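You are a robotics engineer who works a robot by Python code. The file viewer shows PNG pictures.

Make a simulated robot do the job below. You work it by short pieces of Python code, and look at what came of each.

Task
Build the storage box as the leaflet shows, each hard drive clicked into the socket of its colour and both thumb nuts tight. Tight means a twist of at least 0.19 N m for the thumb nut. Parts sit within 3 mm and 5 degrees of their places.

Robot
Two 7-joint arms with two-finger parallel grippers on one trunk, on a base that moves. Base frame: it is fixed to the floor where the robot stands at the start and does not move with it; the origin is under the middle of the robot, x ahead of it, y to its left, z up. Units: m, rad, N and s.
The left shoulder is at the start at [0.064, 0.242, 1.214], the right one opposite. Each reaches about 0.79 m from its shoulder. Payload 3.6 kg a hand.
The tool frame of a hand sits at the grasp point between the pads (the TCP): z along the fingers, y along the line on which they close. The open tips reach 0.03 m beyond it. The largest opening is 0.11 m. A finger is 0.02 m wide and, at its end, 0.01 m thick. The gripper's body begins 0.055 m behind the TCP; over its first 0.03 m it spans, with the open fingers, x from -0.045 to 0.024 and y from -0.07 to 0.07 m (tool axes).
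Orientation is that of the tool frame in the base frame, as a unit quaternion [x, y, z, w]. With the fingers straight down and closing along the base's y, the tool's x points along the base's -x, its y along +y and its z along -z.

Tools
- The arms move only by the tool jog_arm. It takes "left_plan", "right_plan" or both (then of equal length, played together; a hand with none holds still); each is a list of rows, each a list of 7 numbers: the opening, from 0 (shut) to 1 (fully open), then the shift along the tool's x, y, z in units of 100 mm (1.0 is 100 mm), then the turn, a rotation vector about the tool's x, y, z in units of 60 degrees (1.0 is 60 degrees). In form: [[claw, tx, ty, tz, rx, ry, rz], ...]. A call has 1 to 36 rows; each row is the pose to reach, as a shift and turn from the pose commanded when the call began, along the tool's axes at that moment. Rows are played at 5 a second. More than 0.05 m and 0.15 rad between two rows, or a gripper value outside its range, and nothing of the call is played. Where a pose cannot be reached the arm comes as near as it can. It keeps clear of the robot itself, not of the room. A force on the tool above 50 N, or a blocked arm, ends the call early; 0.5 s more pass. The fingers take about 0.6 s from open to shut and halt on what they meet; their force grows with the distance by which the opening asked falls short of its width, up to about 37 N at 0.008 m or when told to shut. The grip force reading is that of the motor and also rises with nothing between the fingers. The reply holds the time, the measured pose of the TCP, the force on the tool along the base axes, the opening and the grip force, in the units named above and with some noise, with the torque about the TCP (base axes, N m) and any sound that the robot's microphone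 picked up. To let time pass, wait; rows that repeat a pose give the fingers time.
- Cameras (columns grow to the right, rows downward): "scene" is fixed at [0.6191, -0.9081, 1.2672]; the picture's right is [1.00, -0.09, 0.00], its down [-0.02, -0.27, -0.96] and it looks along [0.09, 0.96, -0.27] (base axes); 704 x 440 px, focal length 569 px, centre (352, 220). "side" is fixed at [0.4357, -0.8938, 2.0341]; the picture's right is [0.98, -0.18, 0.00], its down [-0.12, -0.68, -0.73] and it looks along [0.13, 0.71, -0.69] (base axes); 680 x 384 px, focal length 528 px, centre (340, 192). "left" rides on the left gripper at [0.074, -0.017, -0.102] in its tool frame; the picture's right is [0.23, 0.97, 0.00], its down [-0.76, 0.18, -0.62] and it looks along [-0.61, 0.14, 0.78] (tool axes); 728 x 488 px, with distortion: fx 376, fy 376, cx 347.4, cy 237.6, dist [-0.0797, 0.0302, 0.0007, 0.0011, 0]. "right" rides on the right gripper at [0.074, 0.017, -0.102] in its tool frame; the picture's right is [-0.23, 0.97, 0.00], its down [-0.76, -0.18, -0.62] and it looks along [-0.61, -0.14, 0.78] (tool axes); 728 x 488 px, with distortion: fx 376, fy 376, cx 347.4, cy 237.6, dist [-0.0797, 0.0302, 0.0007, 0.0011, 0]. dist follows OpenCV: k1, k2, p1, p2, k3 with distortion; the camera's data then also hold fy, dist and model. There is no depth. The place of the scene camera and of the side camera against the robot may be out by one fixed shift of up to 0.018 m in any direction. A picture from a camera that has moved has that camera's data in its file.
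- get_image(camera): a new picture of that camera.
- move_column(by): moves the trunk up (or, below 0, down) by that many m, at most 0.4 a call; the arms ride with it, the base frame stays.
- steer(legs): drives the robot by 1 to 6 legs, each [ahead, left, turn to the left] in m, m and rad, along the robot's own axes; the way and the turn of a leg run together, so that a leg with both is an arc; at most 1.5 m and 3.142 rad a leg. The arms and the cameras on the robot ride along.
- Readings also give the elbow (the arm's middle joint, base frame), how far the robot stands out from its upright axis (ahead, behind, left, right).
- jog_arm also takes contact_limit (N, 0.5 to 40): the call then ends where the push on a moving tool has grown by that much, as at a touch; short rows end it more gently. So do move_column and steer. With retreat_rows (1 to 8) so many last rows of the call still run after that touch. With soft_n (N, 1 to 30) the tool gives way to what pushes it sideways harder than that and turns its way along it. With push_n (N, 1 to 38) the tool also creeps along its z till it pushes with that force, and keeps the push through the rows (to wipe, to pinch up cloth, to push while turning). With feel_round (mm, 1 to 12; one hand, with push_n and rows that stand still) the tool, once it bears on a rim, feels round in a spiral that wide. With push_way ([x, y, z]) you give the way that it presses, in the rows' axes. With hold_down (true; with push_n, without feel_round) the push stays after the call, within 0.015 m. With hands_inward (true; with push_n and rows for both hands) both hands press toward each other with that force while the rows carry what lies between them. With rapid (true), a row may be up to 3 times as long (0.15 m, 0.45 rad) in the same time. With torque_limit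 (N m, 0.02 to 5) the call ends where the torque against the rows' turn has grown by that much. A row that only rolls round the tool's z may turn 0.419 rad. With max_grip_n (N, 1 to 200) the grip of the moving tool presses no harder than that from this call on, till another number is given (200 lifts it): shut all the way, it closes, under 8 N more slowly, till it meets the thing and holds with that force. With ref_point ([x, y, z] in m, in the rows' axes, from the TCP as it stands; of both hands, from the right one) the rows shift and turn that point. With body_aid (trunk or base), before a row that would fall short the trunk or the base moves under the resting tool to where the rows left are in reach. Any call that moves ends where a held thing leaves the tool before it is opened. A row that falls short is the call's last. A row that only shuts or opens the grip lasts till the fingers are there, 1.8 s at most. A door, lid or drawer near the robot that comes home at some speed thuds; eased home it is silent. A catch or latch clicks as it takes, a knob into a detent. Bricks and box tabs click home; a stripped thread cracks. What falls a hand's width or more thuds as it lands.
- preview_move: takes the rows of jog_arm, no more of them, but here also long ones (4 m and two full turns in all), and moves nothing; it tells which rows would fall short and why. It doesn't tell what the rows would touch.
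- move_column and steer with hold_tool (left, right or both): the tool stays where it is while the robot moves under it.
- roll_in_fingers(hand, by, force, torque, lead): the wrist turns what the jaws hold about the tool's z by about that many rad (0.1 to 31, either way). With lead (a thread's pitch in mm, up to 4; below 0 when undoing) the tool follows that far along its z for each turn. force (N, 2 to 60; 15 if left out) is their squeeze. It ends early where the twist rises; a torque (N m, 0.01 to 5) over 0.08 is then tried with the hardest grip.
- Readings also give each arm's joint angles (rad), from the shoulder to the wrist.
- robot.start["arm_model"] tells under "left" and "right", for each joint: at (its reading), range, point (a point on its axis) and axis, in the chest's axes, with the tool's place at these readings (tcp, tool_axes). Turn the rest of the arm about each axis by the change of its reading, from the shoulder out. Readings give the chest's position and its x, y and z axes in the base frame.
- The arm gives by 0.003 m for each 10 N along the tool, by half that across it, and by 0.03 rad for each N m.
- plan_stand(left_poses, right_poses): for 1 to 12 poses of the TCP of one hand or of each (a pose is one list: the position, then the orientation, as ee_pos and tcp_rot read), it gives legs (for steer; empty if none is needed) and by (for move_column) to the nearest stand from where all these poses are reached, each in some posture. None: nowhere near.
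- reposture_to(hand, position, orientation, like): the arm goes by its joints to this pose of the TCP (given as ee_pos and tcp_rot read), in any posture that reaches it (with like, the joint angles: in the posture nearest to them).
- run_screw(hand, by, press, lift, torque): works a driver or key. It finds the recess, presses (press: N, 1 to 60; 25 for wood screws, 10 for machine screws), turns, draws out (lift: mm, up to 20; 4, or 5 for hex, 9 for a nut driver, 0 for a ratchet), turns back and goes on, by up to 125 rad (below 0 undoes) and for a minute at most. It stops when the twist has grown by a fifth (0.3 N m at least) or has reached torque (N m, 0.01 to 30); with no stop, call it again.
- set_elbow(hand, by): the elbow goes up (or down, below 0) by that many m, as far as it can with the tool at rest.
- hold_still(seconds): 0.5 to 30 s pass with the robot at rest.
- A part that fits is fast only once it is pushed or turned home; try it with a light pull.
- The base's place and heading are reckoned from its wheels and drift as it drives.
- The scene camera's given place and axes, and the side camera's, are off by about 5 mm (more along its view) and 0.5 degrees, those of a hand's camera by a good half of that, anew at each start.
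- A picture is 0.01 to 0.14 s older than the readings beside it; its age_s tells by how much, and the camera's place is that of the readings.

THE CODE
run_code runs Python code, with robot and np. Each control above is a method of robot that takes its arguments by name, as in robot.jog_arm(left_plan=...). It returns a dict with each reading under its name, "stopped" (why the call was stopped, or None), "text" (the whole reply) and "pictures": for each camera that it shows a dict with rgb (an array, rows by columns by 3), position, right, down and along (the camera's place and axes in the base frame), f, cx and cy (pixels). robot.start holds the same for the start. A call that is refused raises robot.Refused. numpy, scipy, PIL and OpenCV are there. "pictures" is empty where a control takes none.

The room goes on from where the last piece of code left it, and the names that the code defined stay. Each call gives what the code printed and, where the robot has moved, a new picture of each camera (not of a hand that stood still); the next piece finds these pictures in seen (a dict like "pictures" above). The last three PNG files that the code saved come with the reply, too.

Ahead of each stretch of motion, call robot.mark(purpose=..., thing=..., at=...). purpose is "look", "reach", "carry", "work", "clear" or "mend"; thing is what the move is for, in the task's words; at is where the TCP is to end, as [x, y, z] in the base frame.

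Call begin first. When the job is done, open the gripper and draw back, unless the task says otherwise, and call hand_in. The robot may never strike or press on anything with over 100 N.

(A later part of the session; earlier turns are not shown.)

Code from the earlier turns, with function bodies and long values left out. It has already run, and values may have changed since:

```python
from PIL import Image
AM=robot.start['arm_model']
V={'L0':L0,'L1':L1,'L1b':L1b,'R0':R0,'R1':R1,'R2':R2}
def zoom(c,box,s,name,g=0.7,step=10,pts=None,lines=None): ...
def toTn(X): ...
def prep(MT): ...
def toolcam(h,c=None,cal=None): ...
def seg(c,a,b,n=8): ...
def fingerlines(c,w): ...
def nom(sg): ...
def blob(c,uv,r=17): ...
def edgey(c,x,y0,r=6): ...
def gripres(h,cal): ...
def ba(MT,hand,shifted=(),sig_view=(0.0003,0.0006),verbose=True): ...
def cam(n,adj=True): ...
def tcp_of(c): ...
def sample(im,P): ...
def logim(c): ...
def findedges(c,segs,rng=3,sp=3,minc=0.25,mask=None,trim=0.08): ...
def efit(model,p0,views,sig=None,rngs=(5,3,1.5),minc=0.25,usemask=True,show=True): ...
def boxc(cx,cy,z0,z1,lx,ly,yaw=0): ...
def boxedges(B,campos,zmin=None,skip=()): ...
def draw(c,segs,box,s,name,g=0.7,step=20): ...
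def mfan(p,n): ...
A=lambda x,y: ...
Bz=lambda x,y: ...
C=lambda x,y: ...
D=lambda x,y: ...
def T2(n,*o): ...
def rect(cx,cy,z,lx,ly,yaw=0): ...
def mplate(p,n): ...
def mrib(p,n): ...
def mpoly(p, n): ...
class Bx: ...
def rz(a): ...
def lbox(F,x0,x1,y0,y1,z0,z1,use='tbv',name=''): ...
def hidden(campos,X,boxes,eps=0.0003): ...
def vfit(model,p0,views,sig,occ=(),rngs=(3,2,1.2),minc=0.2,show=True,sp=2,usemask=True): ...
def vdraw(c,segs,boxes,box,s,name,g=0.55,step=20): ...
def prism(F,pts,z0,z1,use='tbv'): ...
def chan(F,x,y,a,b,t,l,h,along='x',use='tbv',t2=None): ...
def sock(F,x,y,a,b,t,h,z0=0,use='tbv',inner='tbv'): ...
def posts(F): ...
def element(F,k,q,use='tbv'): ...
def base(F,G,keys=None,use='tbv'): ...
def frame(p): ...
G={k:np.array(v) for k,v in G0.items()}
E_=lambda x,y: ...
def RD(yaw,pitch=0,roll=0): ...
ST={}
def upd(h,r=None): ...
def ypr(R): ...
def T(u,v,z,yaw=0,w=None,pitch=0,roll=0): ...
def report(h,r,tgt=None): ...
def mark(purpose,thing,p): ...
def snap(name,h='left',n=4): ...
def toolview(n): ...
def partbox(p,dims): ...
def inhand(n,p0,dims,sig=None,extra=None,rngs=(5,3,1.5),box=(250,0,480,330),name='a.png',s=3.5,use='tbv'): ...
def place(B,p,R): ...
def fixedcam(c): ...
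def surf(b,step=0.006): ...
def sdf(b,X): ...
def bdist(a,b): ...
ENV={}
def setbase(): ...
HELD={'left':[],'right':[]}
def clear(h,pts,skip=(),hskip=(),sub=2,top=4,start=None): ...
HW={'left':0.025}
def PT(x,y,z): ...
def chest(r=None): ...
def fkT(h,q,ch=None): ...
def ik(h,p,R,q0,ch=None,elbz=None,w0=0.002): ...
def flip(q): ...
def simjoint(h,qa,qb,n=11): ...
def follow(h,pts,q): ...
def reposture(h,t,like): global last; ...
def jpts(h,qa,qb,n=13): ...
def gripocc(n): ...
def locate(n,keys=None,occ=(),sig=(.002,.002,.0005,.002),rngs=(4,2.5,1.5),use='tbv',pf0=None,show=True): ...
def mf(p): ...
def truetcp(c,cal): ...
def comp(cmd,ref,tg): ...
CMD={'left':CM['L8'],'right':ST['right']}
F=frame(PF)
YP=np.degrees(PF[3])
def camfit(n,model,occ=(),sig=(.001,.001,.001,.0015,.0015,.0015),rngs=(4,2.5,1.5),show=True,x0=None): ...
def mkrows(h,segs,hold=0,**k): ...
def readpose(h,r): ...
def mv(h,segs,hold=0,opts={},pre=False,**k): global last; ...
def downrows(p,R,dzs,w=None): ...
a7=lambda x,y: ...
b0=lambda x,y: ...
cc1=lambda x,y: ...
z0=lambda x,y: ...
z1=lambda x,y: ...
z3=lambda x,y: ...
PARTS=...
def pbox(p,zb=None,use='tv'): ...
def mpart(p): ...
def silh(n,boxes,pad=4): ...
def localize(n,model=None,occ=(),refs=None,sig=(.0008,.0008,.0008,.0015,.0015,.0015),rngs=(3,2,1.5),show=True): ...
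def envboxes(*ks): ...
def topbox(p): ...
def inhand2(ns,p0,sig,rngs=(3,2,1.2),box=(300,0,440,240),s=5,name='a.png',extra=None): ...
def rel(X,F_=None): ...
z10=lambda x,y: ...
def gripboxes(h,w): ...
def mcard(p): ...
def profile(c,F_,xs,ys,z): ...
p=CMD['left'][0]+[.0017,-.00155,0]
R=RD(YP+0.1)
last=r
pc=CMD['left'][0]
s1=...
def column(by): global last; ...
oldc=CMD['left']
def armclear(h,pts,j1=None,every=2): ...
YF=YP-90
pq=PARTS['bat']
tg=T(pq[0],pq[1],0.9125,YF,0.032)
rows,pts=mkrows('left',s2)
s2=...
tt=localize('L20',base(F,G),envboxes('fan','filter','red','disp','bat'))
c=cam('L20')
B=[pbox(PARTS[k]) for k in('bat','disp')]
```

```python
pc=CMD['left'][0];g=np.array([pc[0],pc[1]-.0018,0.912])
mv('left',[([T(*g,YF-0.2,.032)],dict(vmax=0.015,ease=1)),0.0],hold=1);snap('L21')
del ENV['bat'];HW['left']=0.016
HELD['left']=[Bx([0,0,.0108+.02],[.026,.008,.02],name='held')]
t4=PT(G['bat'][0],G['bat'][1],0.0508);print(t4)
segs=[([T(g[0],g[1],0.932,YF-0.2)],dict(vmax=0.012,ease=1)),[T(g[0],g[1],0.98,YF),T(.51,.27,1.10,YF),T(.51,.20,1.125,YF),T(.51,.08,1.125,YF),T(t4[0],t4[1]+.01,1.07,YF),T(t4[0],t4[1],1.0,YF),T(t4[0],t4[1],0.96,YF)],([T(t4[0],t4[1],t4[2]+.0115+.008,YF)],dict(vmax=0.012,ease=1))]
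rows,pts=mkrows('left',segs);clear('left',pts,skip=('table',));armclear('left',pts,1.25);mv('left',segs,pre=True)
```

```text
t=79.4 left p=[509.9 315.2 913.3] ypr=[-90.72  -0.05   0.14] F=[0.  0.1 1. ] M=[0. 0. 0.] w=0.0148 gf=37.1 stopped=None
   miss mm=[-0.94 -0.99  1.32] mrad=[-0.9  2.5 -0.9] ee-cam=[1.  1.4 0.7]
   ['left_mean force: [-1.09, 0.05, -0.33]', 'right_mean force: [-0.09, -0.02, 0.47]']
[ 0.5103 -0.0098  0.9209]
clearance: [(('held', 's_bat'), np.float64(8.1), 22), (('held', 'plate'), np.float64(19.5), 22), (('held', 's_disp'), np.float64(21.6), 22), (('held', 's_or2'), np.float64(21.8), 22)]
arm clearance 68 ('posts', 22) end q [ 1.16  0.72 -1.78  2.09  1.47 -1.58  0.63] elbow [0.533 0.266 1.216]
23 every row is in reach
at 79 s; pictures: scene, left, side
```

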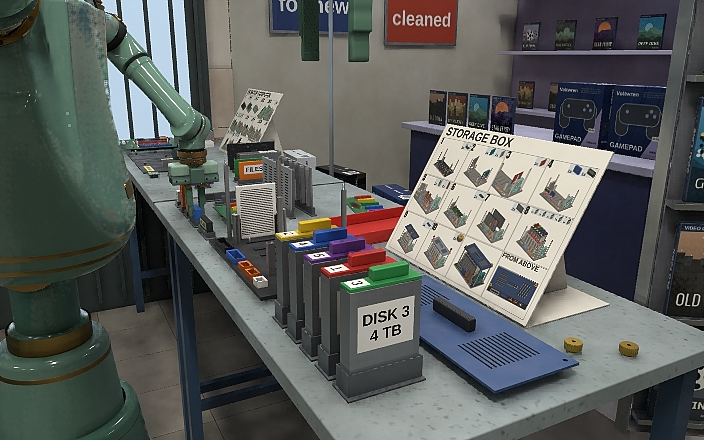

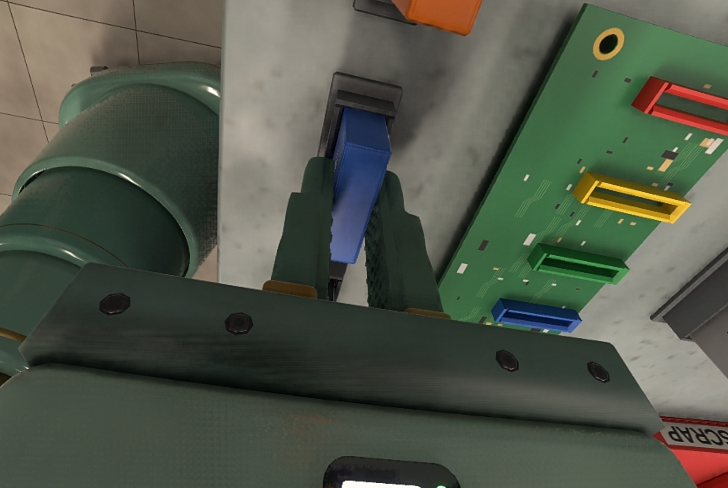

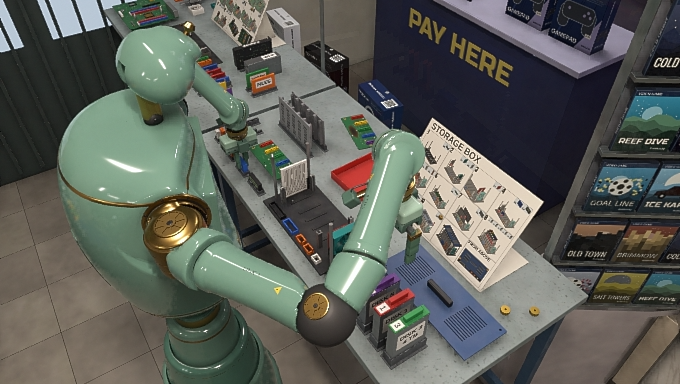

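```python
def measure(n,top0,dims,sockkey,zsock,occ,sig=(.002,.0005,0,.01,.02,.008),box=(300,40,430,270),free=(0,.0003,0),refs=None,R0=(0,0,0),model=None):
    snap(n,n=6);hb0=[topbox(list(top0)+list(R0)+list(dims))];V[n]['extra']=silh(n,hb0)
    tt=localize(n,model or base(F,G),place(hb0,*ST[V[n]['hand']])+occ,refs=refs)
    ih=inhand2([n],list(top0)+list(R0)+list(dims),list(sig)+list(free),name=None)
    hb=place([topbox(ih)],*tt);S,B=model or base(F,G);c=cam(n)
    a=vdraw(c,S+hb[0].edges(),B+hb+occ,box,5,None,g=0.6);b=zoom(V[n],box,5,None,g=0.6,step=20);Image.fromarray(np.hstack([a,b])).save('a.png')
    bc=rel(hb[0].pt((0,0,1)));M=F[1].T@hb[0].R
    print('bottom centre',bc,'ends',rel(hb[0].pt((1,0,1))),rel(hb[0].pt((-1,0,1))),'top',rel(hb[0].pt((0,0,-1))))
    print('socket',np.round(np.array(G[sockkey][:2])*1e3,2),'=> shift',np.round(np.array(G[sockkey][:2])*1e3-bc[:2],2),'axes mrad',np.round(M[:,0]*1e3),np.round(M[:,2]*1e3))
    return tt,ih,hb,np.array(G[sockkey][:2])-bc[:2]*1e-3,bc[2]
tg21=localize('L21',show=False)[0];print('grasp z',tg21)
mark('carry','battery',t4);mv('left',segs,hold=1);print(last['left_joint angles'],toTn(last['left_elbow']))
tt,ih,hb,dxy,zb=measure('L22',[0,0,tg21[2]-PARTS['bat'][2]],[.0516,.0156,.0396],'bat',.0115,envboxes('fan','filter','red'))
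```

```text
grasp z [0.5107 0.3162 0.9129]
t=84.4 left p=[510.  -11.2 942.2] ypr=[-90.78  -0.1    0.17] F=[ 0.2 -0.1 -0.3] M=[ 0.02 -0.01  0.02] w=0.0148 gf=37.2 stopped=None
   miss mm=[-0.36 -1.45  1.81] mrad=[-1.7  3.  -5.3] ee-cam=[-1.   1.6 -1. ]
[1.061, 0.733, -1.663, 2.096, 1.477, -1.67, 0.62] [0.523  0.2723 1.2002]
L22 adj [ 0.48 -1.32 -0.35  1.58  2.85 -1.03] matches [4, 8, 10, 11] edges (138, np.float64(1.0))
  true tcp [510.49  -9.69 941.5 ] [-90.63   0.01   0.1 ] true-cmd [0.16 0.1  1.13] [ 0.2  1.8 -2.7]
fit [ 0.92  0.7  11.15  9.45  6.68  2.04 51.6  15.63 39.6 ] 
  sd [0.04 0.08 0.   2.21 1.6  2.74 0.   0.07 0.  ] n 116 mad px 0.26
bottom centre [-72.4   23.1   20.68] ends [-72.28  48.9   20.86] [-72.53  -2.7   20.51] top [-71.96  22.83  60.28]
socket [-72.81  21.81] => shift [-0.41 -1.29] axes mrad [   5. 1000.    7.] [  -11.     7. -1000.]
at 84 s; pictures: scene, left, side, a.png
```

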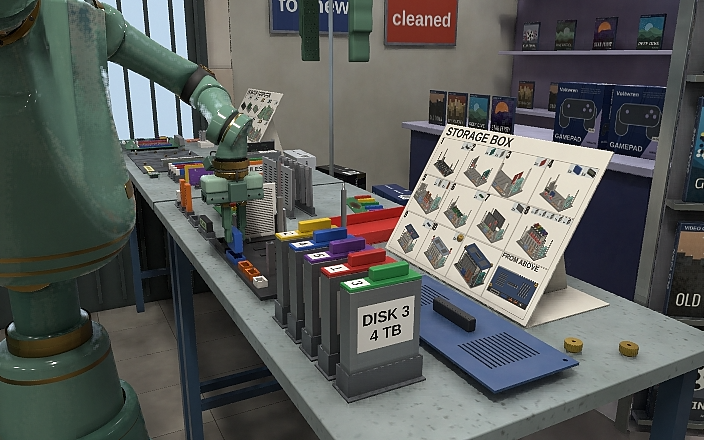

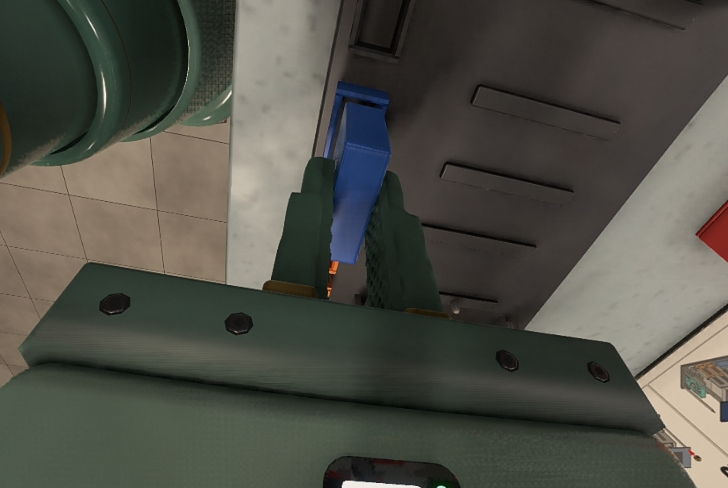

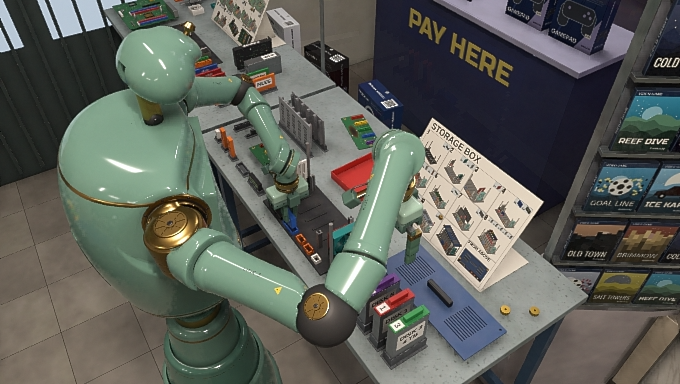

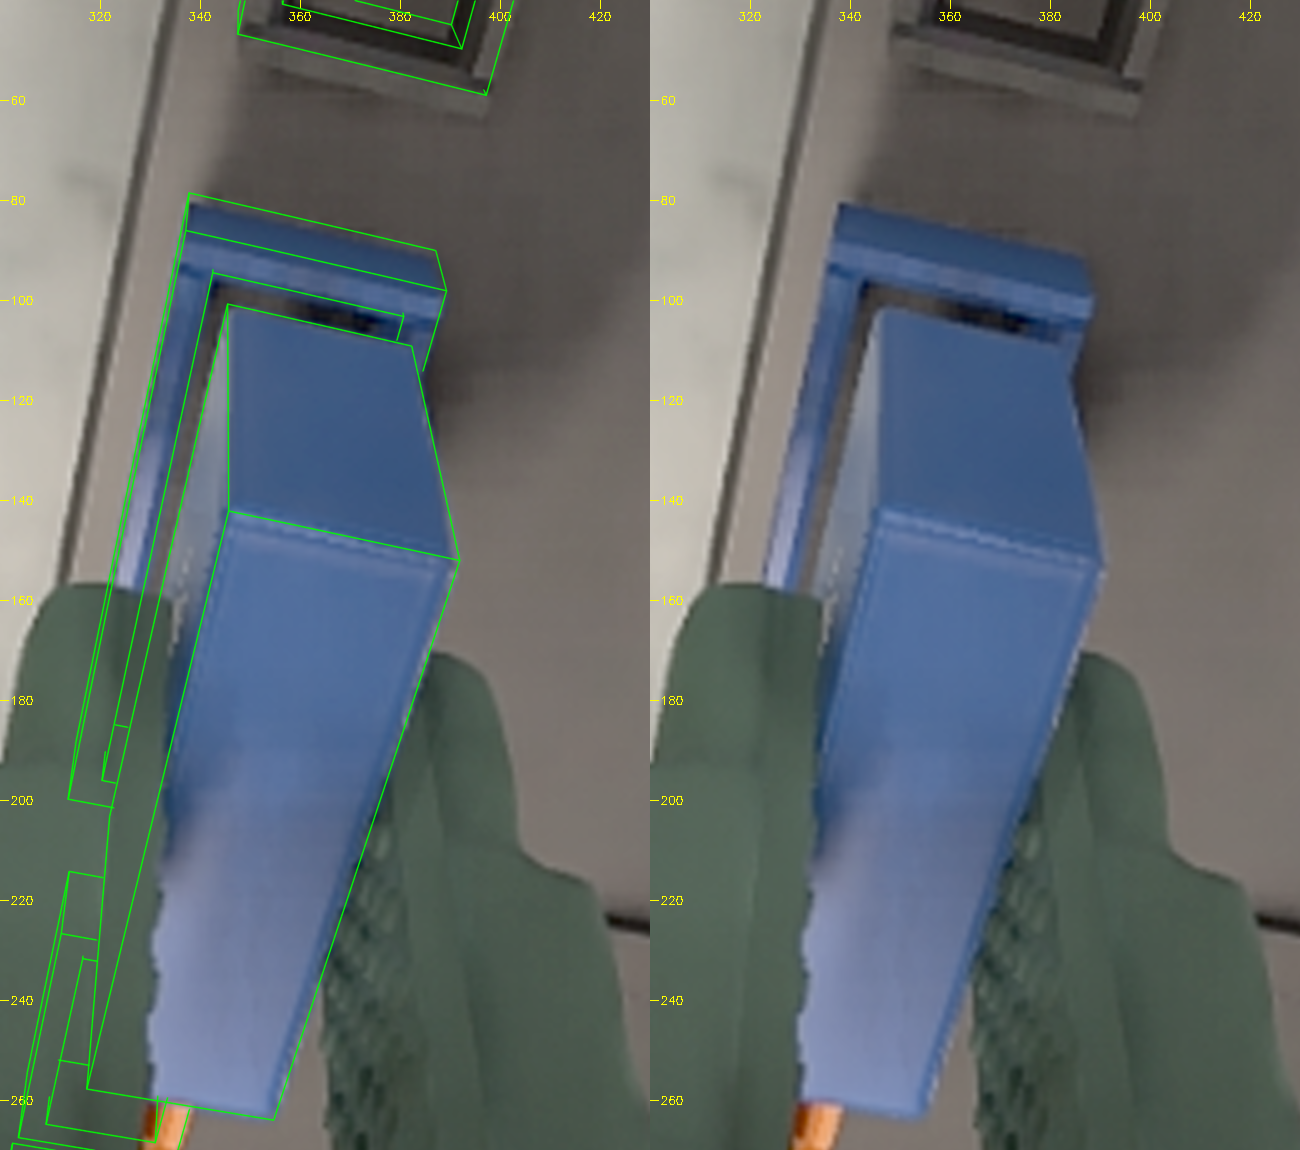

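```python
def localsock(n,key,occ,show=True,box=(300,40,430,200),use='tbv'):
    q=G[key].copy();sig=np.zeros(len(q));sig[:2]=.0015
    others=base(F,{j:G[j] for j in G if j!=key})[1]
    q=vfit(lambda p:element(F,key,p,use),q,{n:cam(n)},sig,occ=list(occ)+others+gripocc(n),rngs=(3,2,1.5),usemask=False)
    if show:
        S,B=element(F,key,q);vdraw(cam(n),S,B+list(occ),box,7,'b.png',g=0.6)
    return q
q=localsock('L22','bat',hb);print(np.round((q[:2]-G['bat'][:2])*1e3,2))
```

```text
fit [-72.78  21.08   8.5   26.39   3.    11.38] 
  sd [0.05 0.03 0.   0.   0.   0.  ] n 118 mad px 0.38
[ 0.02 -0.73]
at 84 s; pictures: b.png
```

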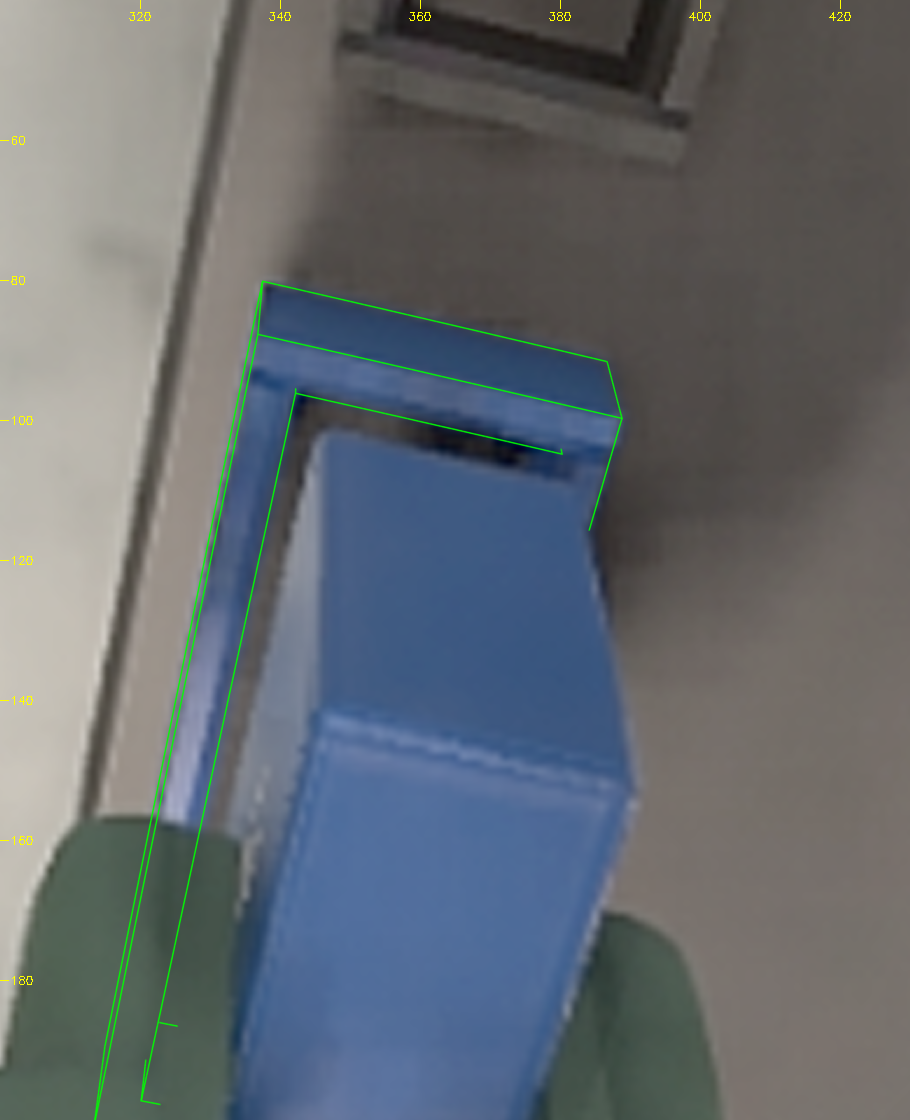

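```python
OFFZ={'left':0.0,'right':0.0}
def insert(h,shift,depths,limit=8,R=None,hold=2):
    p=CMD[h][0]+np.r_[F[1][:2,:2]@np.array(shift),0];R=CMD[h][1] if R is None else R;z0=(ST[h][0][2]+toTn(last[h+'_ee_pos'])[2])/2
    r=mv(h,[downrows(p,R,depths)],hold=hold,opts=dict(contact_limit=limit))
    z1=(ST[h][0][2]+toTn(r[h+'_ee_pos'])[2])/2
    if r['stopped']: CMD[h]=(p+[0,0,z1-z0],R)
    print('went down %.1f mm'%((z0-z1)*1e3));return r
r=insert('left',[-.0004,-.002],[1.5,4,6.5,8.5,10,11.5,13.5,16,18.5,20.5,22,23],R=RD(YF+0.2))
```

```text
t=87.1 left p=[509.6 -13.  925. ] ypr=[-90.18  -0.11   0.27] F=[-0.9 -0.7 -2.6] M=[-0.04  0.07 -0.02] w=0.0148 gf=37.0 stopped=stopped in row 11 (left hand): the force on the tool changed by as much as was asked; the commanded pose now lies on the row's line, as far along as the tool got
   miss mm=[-0.35 -1.16  7.59] mrad=[-1.9  4.7  1.5] ee-cam=[ 0.1  1.1 -1.6]
   ["stopped in row 11 (left hand): the force on the tool changed by as much as was asked; the commanded pose now lies on the row's line, as far along as the tool got"]
went down 17.5 mm
at 87 s; pictures: scene, left, side
```

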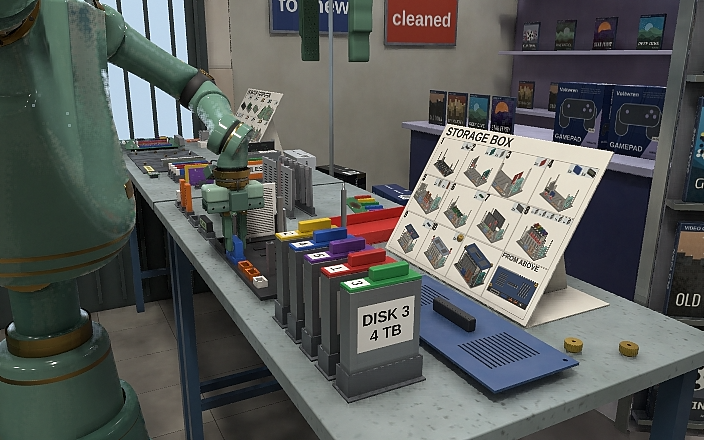

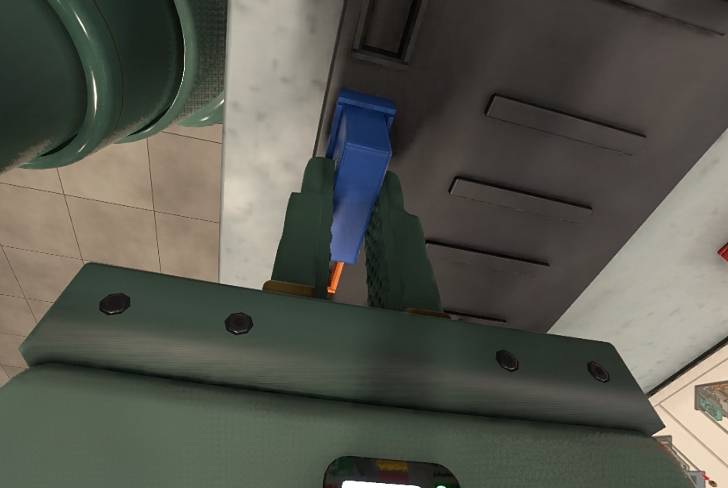

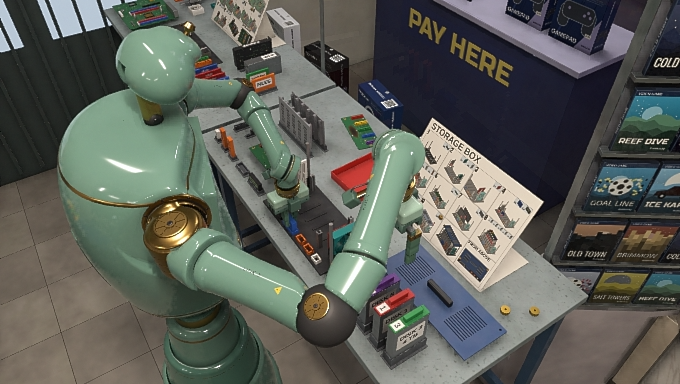

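```python
mark('work','battery',CMD['left'][0]-[0,0,.0032])
mv('left',[downrows(*CMD['left'],[2.5,5,7.5,9.5,11.5])],hold=2)
```

```text
t=88.6 left p=[511.1 -11.9 920.6] ypr=[-90.35  -0.09   0.06] F=[-2.2  4.1 17.5] M=[0.1  0.06 0.01] w=0.0148 gf=36.9 stopped=None
   miss mm=[ 1.22 -0.14  9.23] mrad=[-1.5  1.  -1.3] ee-cam=[-1.7 -1.6 -0.7]
   ['left_mean force: [-4.07, 3.01, 17.74]', 'right_mean force: [0.36, -0.08, 0.32]', 'heard: snap']
at 89 s; pictures: scene, left, side
```

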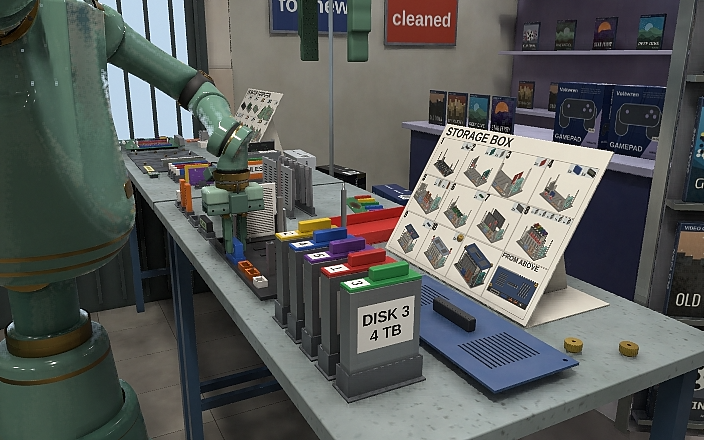

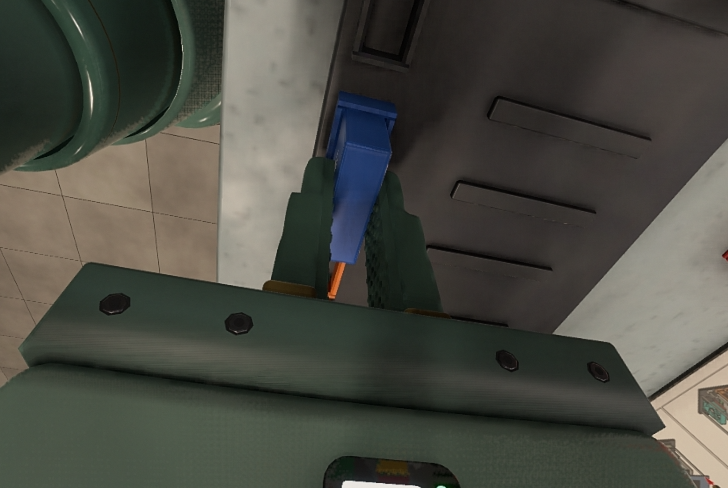

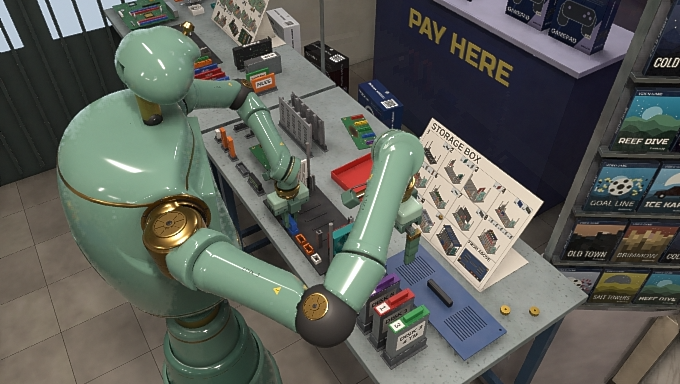

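```python
def seated(k,sk,dims): ENV[k]=[lbox(F,G[sk][0]-dims[0]/2,G[sk][0]+dims[0]/2,G[sk][1]-dims[1]/2,G[sk][1]+dims[1]/2,0,dims[2])]
seated('bat','bat',(.016,.052,.04));HELD['left']=[];HW['left']=0
pc,R=CMD['left'];pq=PARTS['disp'];tg=T(pq[0]+.0002,pq[1]-.0012,0.909,YF-0.1,0.03)
s1=[downrows(pc,R,[-4,-8]),0.03,[T(pc[0],pc[1],0.96,YF,.03),T(pc[0],pc[1]+.01,1.02,YF,.03)]]
s2=[[T(.51,.06,1.10,YF,.03),T(.51,.20,1.105,YF,.03),T(*tg[0][:2],1.04,YF,.03),T(*tg[0][:2],.935,YF,.03)],([tg],dict(vmax=0.012,ease=1))]
rows,pts=mkrows('left',s1+s2);armclear('left',pts,1.1)
if clear('left',pts[3:],start=pts[2])>0.004 and mv('left',s1+s2,pre=True):
    mark('clear','battery',[pc[0],pc[1]+.01,1.02]);mv('left',s1)
    mark('reach','display',tg[0]);mv('left',s2+[0.0],hold=1);snap('L23');print(last['left_joint angles'],toTn(last['left_elbow']))
    tg23=localize('L23')[0]
```

```text
arm clearance 45 ('posts', 0) end q [ 1.07  1.38 -1.88  2.12  1.24 -1.11 -0.05] elbow [0.412 0.419 1.282]
clearance: [(('tip', 'bat'), np.float64(6.6), 0), (('tip', 'disp'), np.float64(6.8), 21), (('finger', 'disp'), np.float64(11.4), 21), (('tip', 's_bat'), np.float64(12.9), 0)]
25 every row is in reach
t=90.7 left p=[ 509.7   -3.1 1022.2] ypr=[-90.33  -0.19   0.15] F=[-0.4 -0.5  0.2] M=[-0.03  0.01 -0.01] w=0.0299 gf=0.0 stopped=None
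   miss mm=[-0.2 -1.3  2.2] mrad=[-3.3  2.6  2.4] ee-cam=[-2.1  1.5  1. ]
t=95.1 left p=[510.4 215.7 909.8] ypr=[-90.4    0.14   0.06] F=[-0.6 -0.1  0. ] M=[-0.    0.04  0.02] w=0.0126 gf=36.9 stopped=None
   miss mm=[ 0.5  -0.96  0.8 ] mrad=[2.5 1.  2.9] ee-cam=[-0.7  0.9  0.2]
   ['left_mean force: [-0.16, -0.53, -0.08]', 'right_mean force: [0.3, -0.28, 0.05]']
[0.97, 1.389, -1.77, 2.128, 1.251, -1.134, -0.054] [0.4057 0.4216 1.2767]
L23 adj [ 0.12 -1.03 -0.7   0.54  0.44  0.11] matches [41, 31, 12, 8, 17, 5] edges None
  true tcp [510.27 216.99 909.66] [-90.39   0.18   0.04] true-cmd [0.39 0.34 0.66] [3.2 0.7 3.1]
at 95 s; pictures: scene, left, side
```

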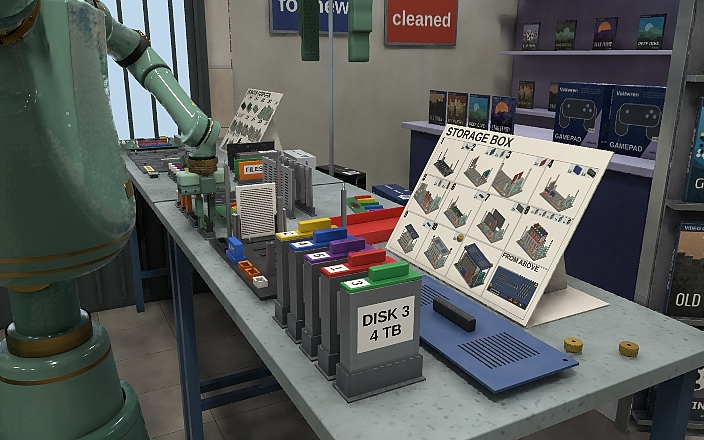

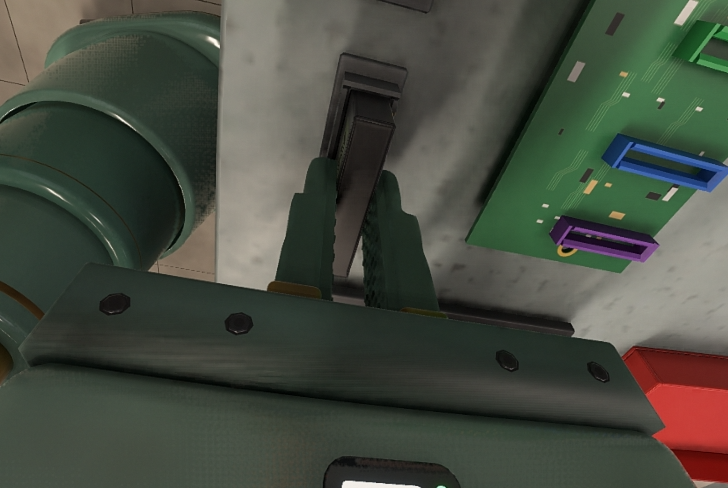

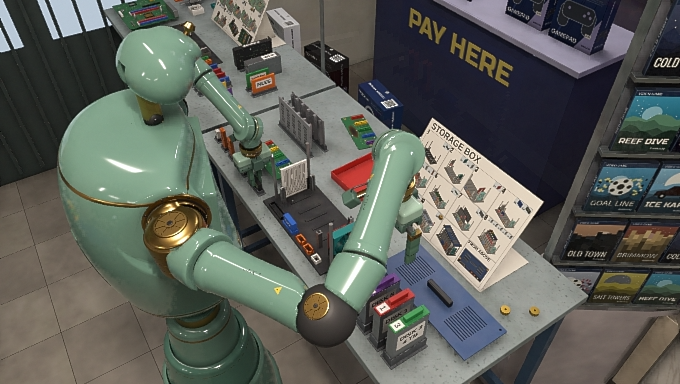

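```python
for h0 in(.0095,.0114):
    q=vfit(lambda p:element(F,'disp',p,'b'),[-.0728,.1045,.0074,.0354,.003,h0],{n:cam(n) for n in('L1','L2','L3','L0')},[.001,.001,.0003,.0003,0,0],occ=ENV['posts']+ENV['s_wf'],rngs=(1.5,1.2))
G['disp']=np.array([-.0728,q[1],.0074,.0354,.003,.0112]);setbase()
S,B=element(F,'disp',G['disp'])
Image.fromarray(np.vstack([vdraw(cam('L2'),S,B,(465,15,595,75),9,None,g=0.5),vdraw(cam('L1'),S,B,(150,0,280,50),9,None,g=0.5)])).save('c.png')
del ENV['disp'];HW['left']=0.014;zt=tg23[2]-PARTS['disp'][2];hd=PARTS['disp'][2]-0.8622
HELD['left']=[Bx([0,0,zt+hd/2],[.035,.007,hd/2],name='held')]
t5=PT(G['disp'][0],G['disp'][1],zt+hd);print(t5,zt,hd);pc=CMD['left'][0]
segs=[([T(pc[0],pc[1],0.928,YF-0.1)],dict(vmax=0.012,ease=1)),[T(pc[0],pc[1],1.03,YF),T(.508,.20,1.115,YF),T(.508,.09,1.115,YF),T(t5[0],t5[1],1.05,YF),T(t5[0],t5[1],0.96,YF)],([T(t5[0],t5[1]-.001,t5[2]+.0115+.007,YF)],dict(vmax=0.012,ease=1))]
rows,pts=mkrows('left',segs);armclear('left',pts,1.05)
if clear('left',pts,skip=('table',))>0.004 and mv('left',segs,pre=True):
    mark('carry','display',t5);mv('left',segs,hold=1);print(last['left_joint angles'],toTn(last['left_elbow']))
    tt,ih,hb,dxy,zb=measure('L24',[0,0,zt],[.0696,.0136,hd],'disp',.0115,envboxes('fan','filter','red','bat'),box=(300,30,430,290))
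    q=localsock('L24','disp',hb,box=(300,20,430,180));print(np.round((q[:2]-G['disp'][:2])*1e3,2))
```

```text
fit [-72.84 104.66   7.46  35.33   3.     9.5 ] 
  sd [0.03 0.05 0.03 0.05 0.   0.  ] n 269 mad px 0.20
fit [-72.84 104.66   7.46  35.33   3.    11.4 ] 
  sd [0.03 0.05 0.03 0.05 0.   0.  ] n 268 mad px 0.20
[0.511  0.0731 0.9175] 0.012042809906173124 0.035417981893798633
arm clearance 43 ('posts', 19) end q [ 0.98  1.01 -1.63  2.19  1.39 -1.56  0.42] elbow [0.48  0.345 1.218]
clearance: [(('held', 's_disp'), np.float64(7.3), 19), (('finger', 's_wf'), np.float64(8.2), 19), (('tip', 's_wf'), np.float64(12.3), 16), (('body', 'filter'), np.float64(15.5), 19)]
20 every row is in reach
t=99.6 left p=[510.3  72.5 935.7] ypr=[-90.38   0.18   0.19] F=[0.1 0.2 0. ] M=[ 0.03 -0.02  0.03] w=0.0126 gf=36.2 stopped=None
   miss mm=[-0.69  0.46 -0.31] mrad=[3.1 3.4 1.6] ee-cam=[-0.6 -0.6  0.1]
[0.963, 1.0, -1.62, 2.183, 1.381, -1.56, 0.424] [0.4785 0.3436 1.2193]
L24 adj [ 1.01 -0.53 -0.64 -1.06 -0.45  1.7 ] matches [5, 3] edges (280, np.float64(0.28))
  true tcp [511.1   73.41 935.97] [-90.47   0.13   0.14] true-cmd [ 0.08  1.36 -0.06] [2.2 2.4 0. ]
fit [ 0.49  0.21 12.04 -2.21  5.65  1.1  69.6  13.75 35.42] 
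  sd [0.03 0.06 0.   2.23 1.46 2.31 0.   0.06 0.  ] n 103 mad px 0.27
bottom centre [-72.55 105.81  18.44] ends [-72.51 140.61  18.72] [-72.59  71.02  18.17] top [-72.54 105.54  53.86]
socket [-72.8  104.66] => shift [-0.25 -1.15] axes mrad [   1. 1000.    8.] [   -0.     8. -1000.]
fit [-72.89 104.68   7.4   35.4    3.    11.2 ] 
  sd [0.05 0.03 0.   0.   0.   0.  ] n 99 mad px 0.33
[-0.09  0.02]
at 100 s; pictures: scene, left, side, c.png, a.png, b.png
```

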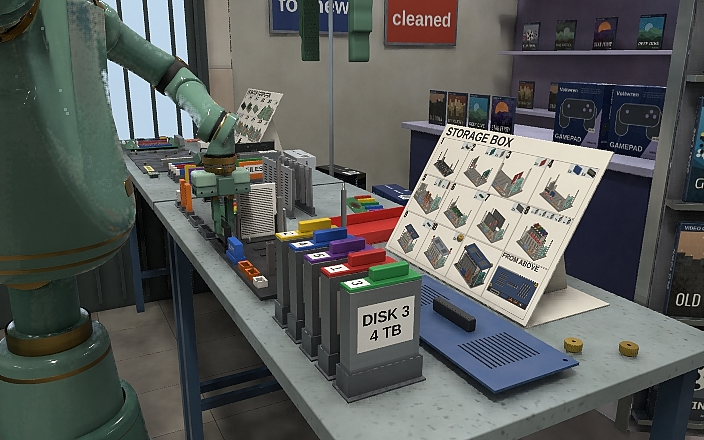

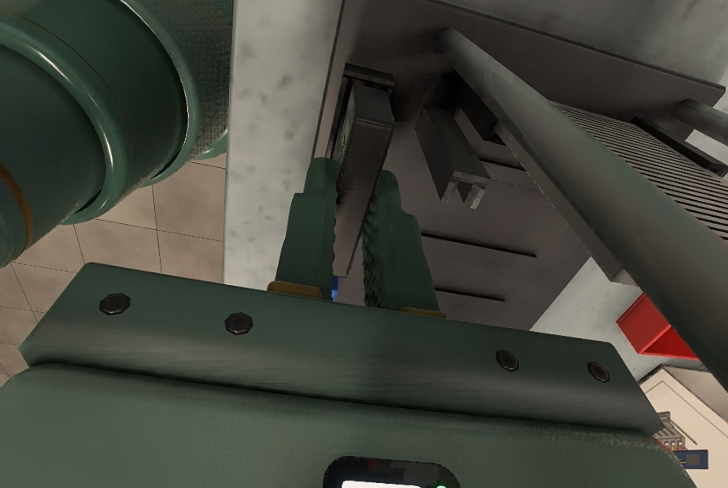

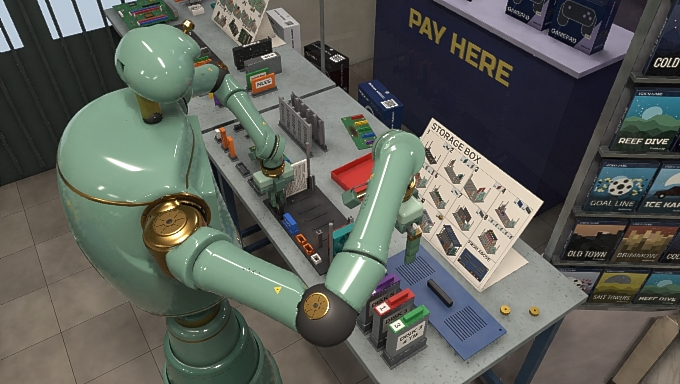

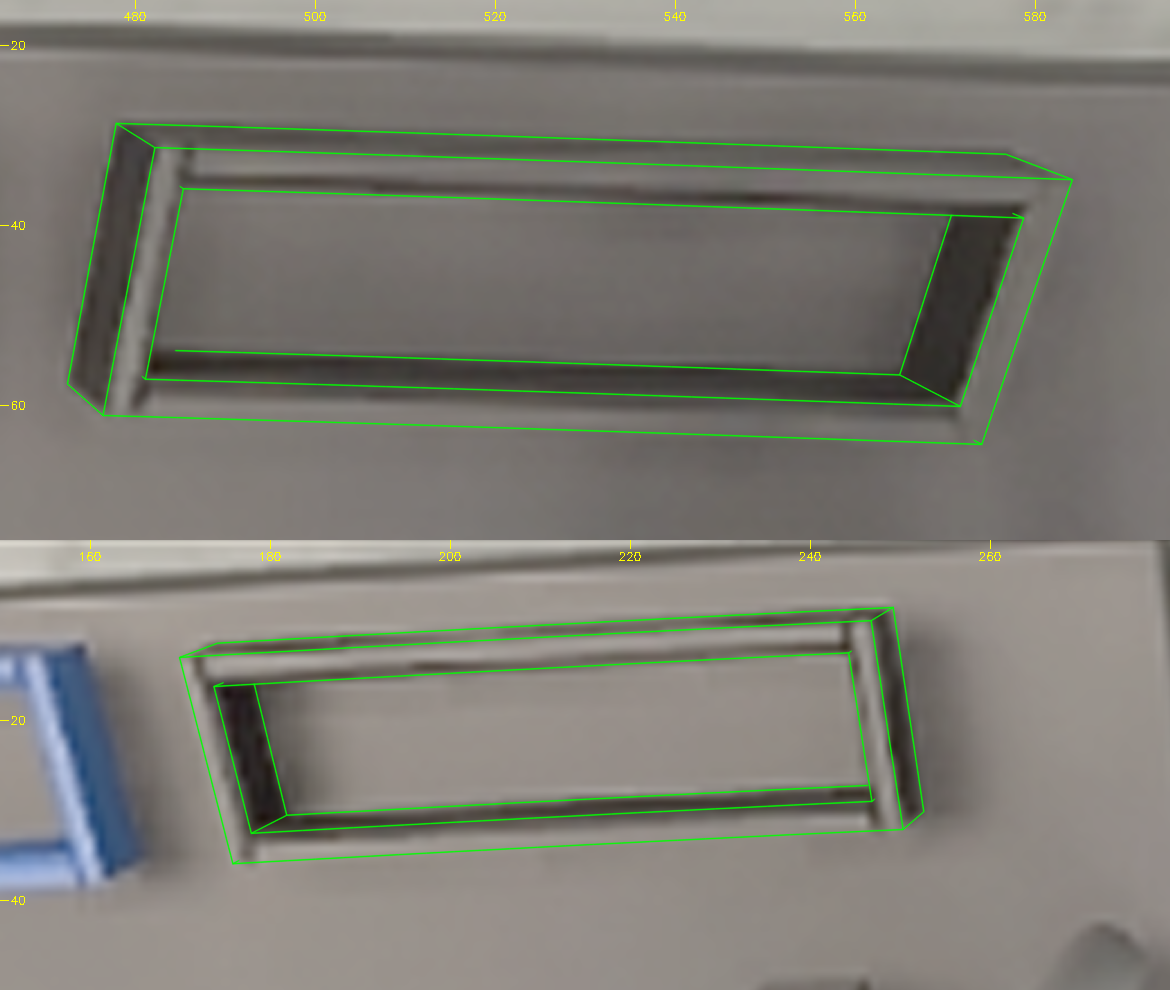

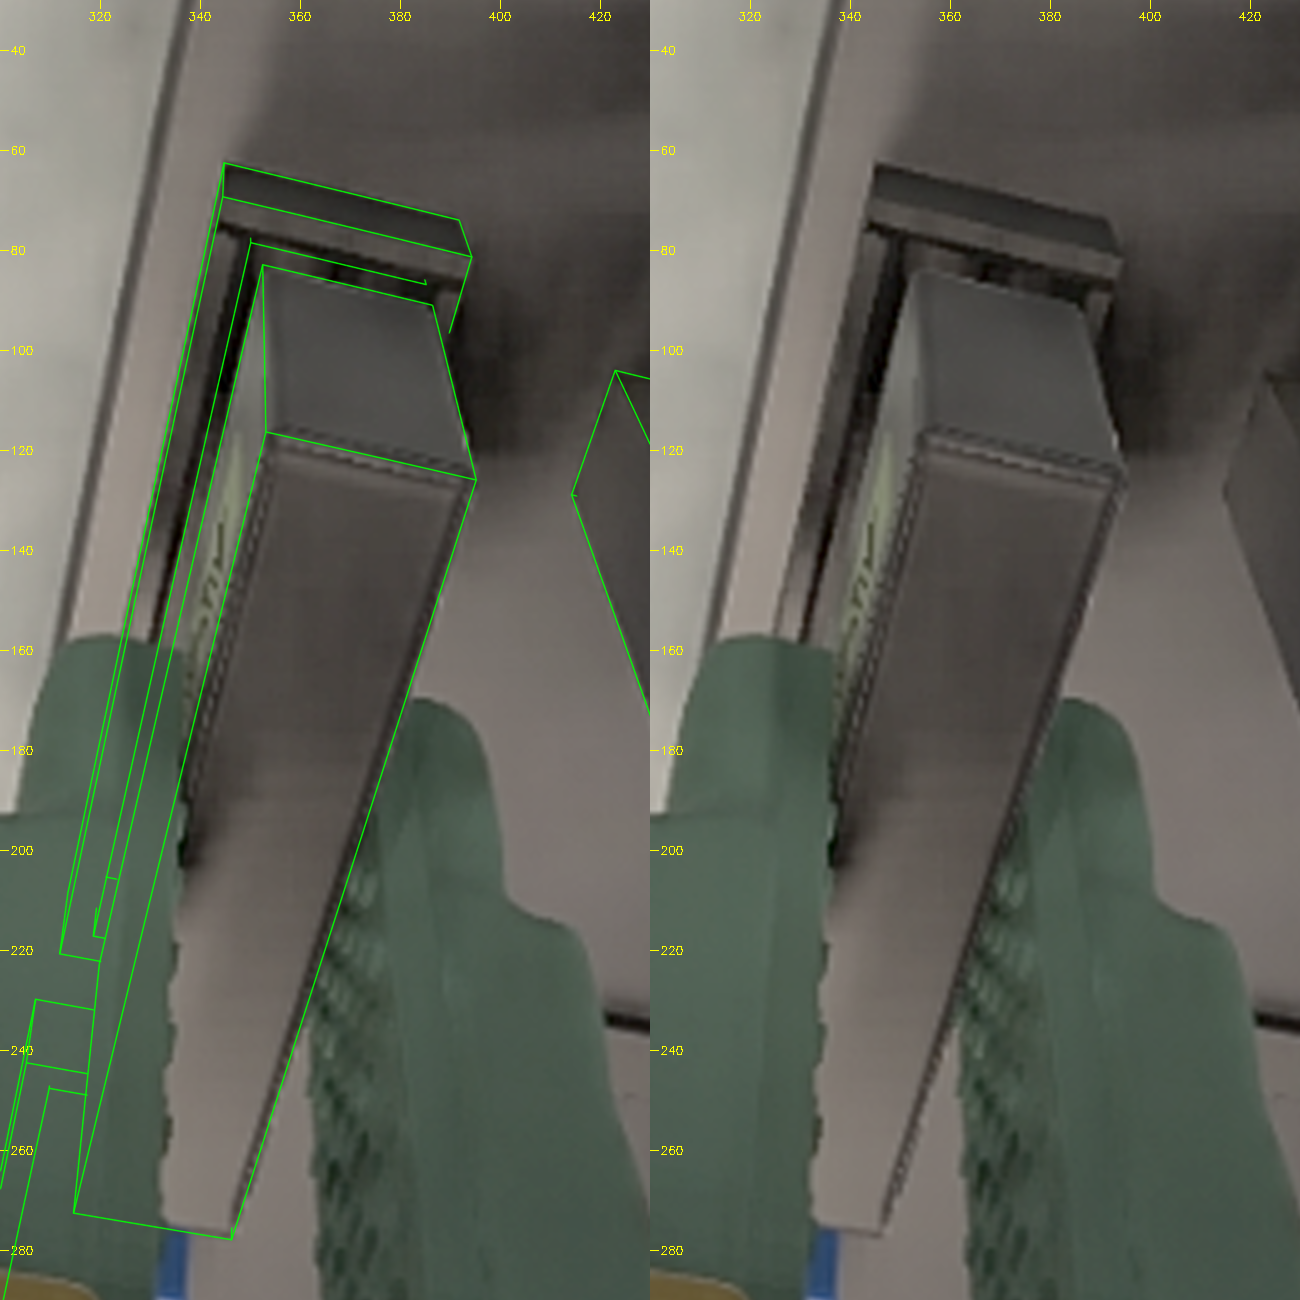

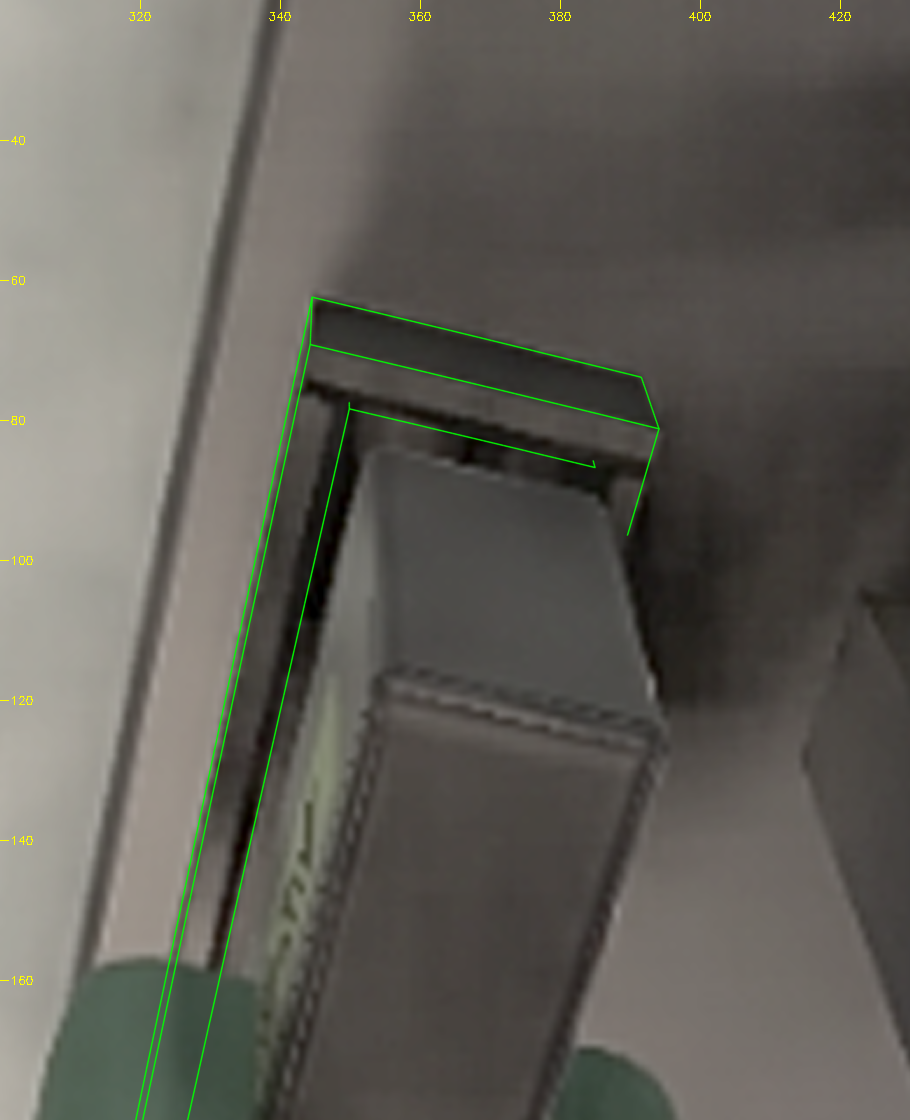

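```python
def seat(h,thing,shift,zb,rim,R=None,push=8.5,pre=4.0,limit=7):
    """lower to `pre` mm over the seat with a low limit, then press"""
    e=zb-rim;ds=[1.5]+list(np.arange(4,e-1,2.5))+[e-0.5,e+1,e+2.5];ds=[d for d in ds if d<zb-pre-0.7]
    ds+=list(np.linspace(ds[-1],zb-pre,int(np.ceil((zb-pre-ds[-1])/3))+1)[1:]);z0=CMD[h][0][2]
    r=insert(h,shift,ds,limit,R,hold=0)
    if r['stopped']: return False
    mark('work',thing,CMD[h][0]-[0,0,pre*1e-3])
    n=int(np.ceil((pre+push)/2.5));r=mv(h,[downrows(*CMD[h],np.linspace(0,pre+push,n+1)[1:])],hold=2);return 'snap' in r['text'] or 'click' in r['text']
ok=seat('left','display',[-.0003,-.00115],zb,11.2);print(ok)
```

```text
t=101.6 left p=[510.5  71.3 927.6] ypr=[-90.45   0.23   0.16] F=[-2.4  1.3 -1.2] M=[0.05 0.08 0.02] w=0.0126 gf=37.2 stopped=stopped in row 7 (left hand): the force on the tool changed by as much as was asked; the commanded pose now lies on the row's line, as far along as the tool got
   miss mm=[-0.19  0.41  5.96] mrad=[4.1 2.7 0.5] ee-cam=[-0.1 -0.2 -1.3]
   ["stopped in row 7 (left hand): the force on the tool changed by as much as was asked; the commanded pose now lies on the row's line, as far along as the tool got"]
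went down 8.8 mm
False
at 102 s; pictures: scene, left, side
```

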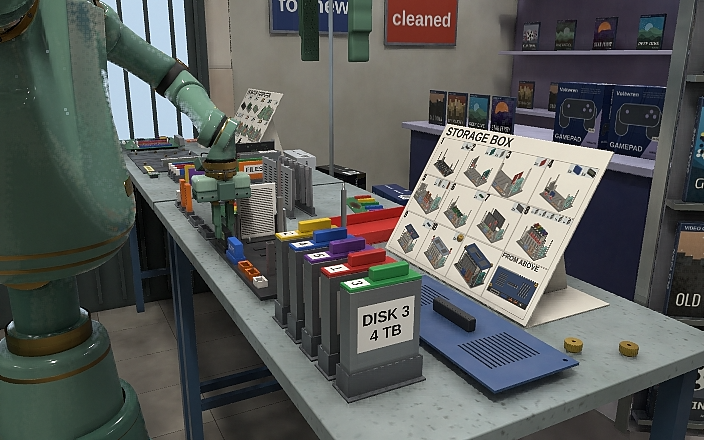

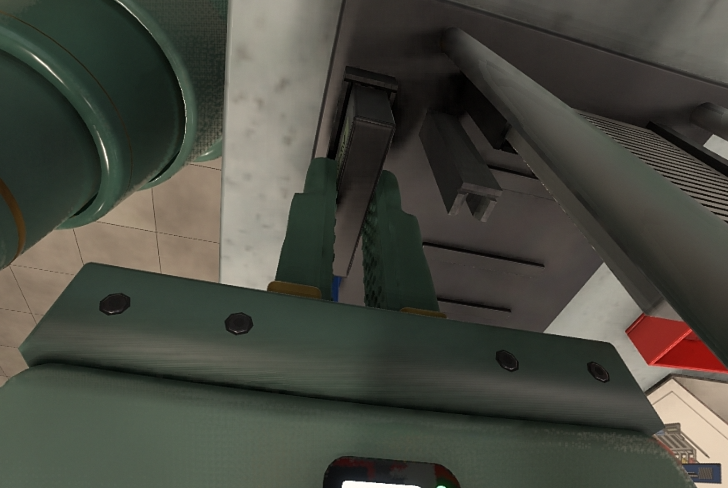

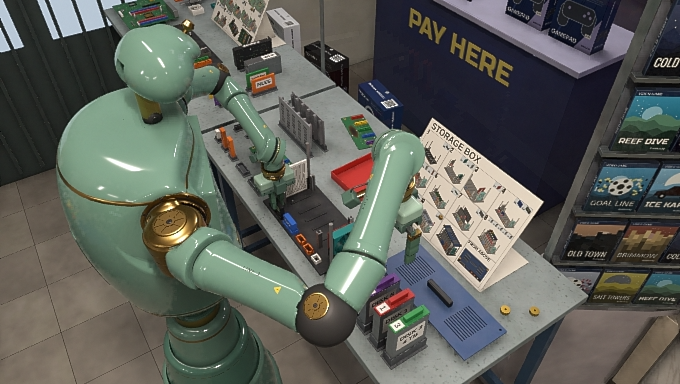

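```python
mark('work','display',CMD['left'][0]-[0,0,.0096])
r=mv('left',[downrows(CMD['left'][0]+[-.0003,.0002,0],CMD['left'][1],[2.5,5,7.5,10,12.5,15,17,18.5])],hold=2,opts=dict(contact_limit=30))
```

```text
t=103.8 left p=[511.   71.2 917.7] ypr=[-90.46   0.2   -0.  ] F=[-2.5  6.1 23.7] M=[ 0.13  0.07 -0.02] w=0.0126 gf=37.1 stopped=None
   miss mm=[0.56 0.06 9.05] mrad=[ 3.4 -0.1  0.1] ee-cam=[-0.2  0.1  0.1]
   ['left_mean force: [-4.04, 4.17, 24.13]', 'right_mean force: [0.13, 0.08, 0.36]', 'heard: snap']
at 104 s; pictures: scene, left, side
```

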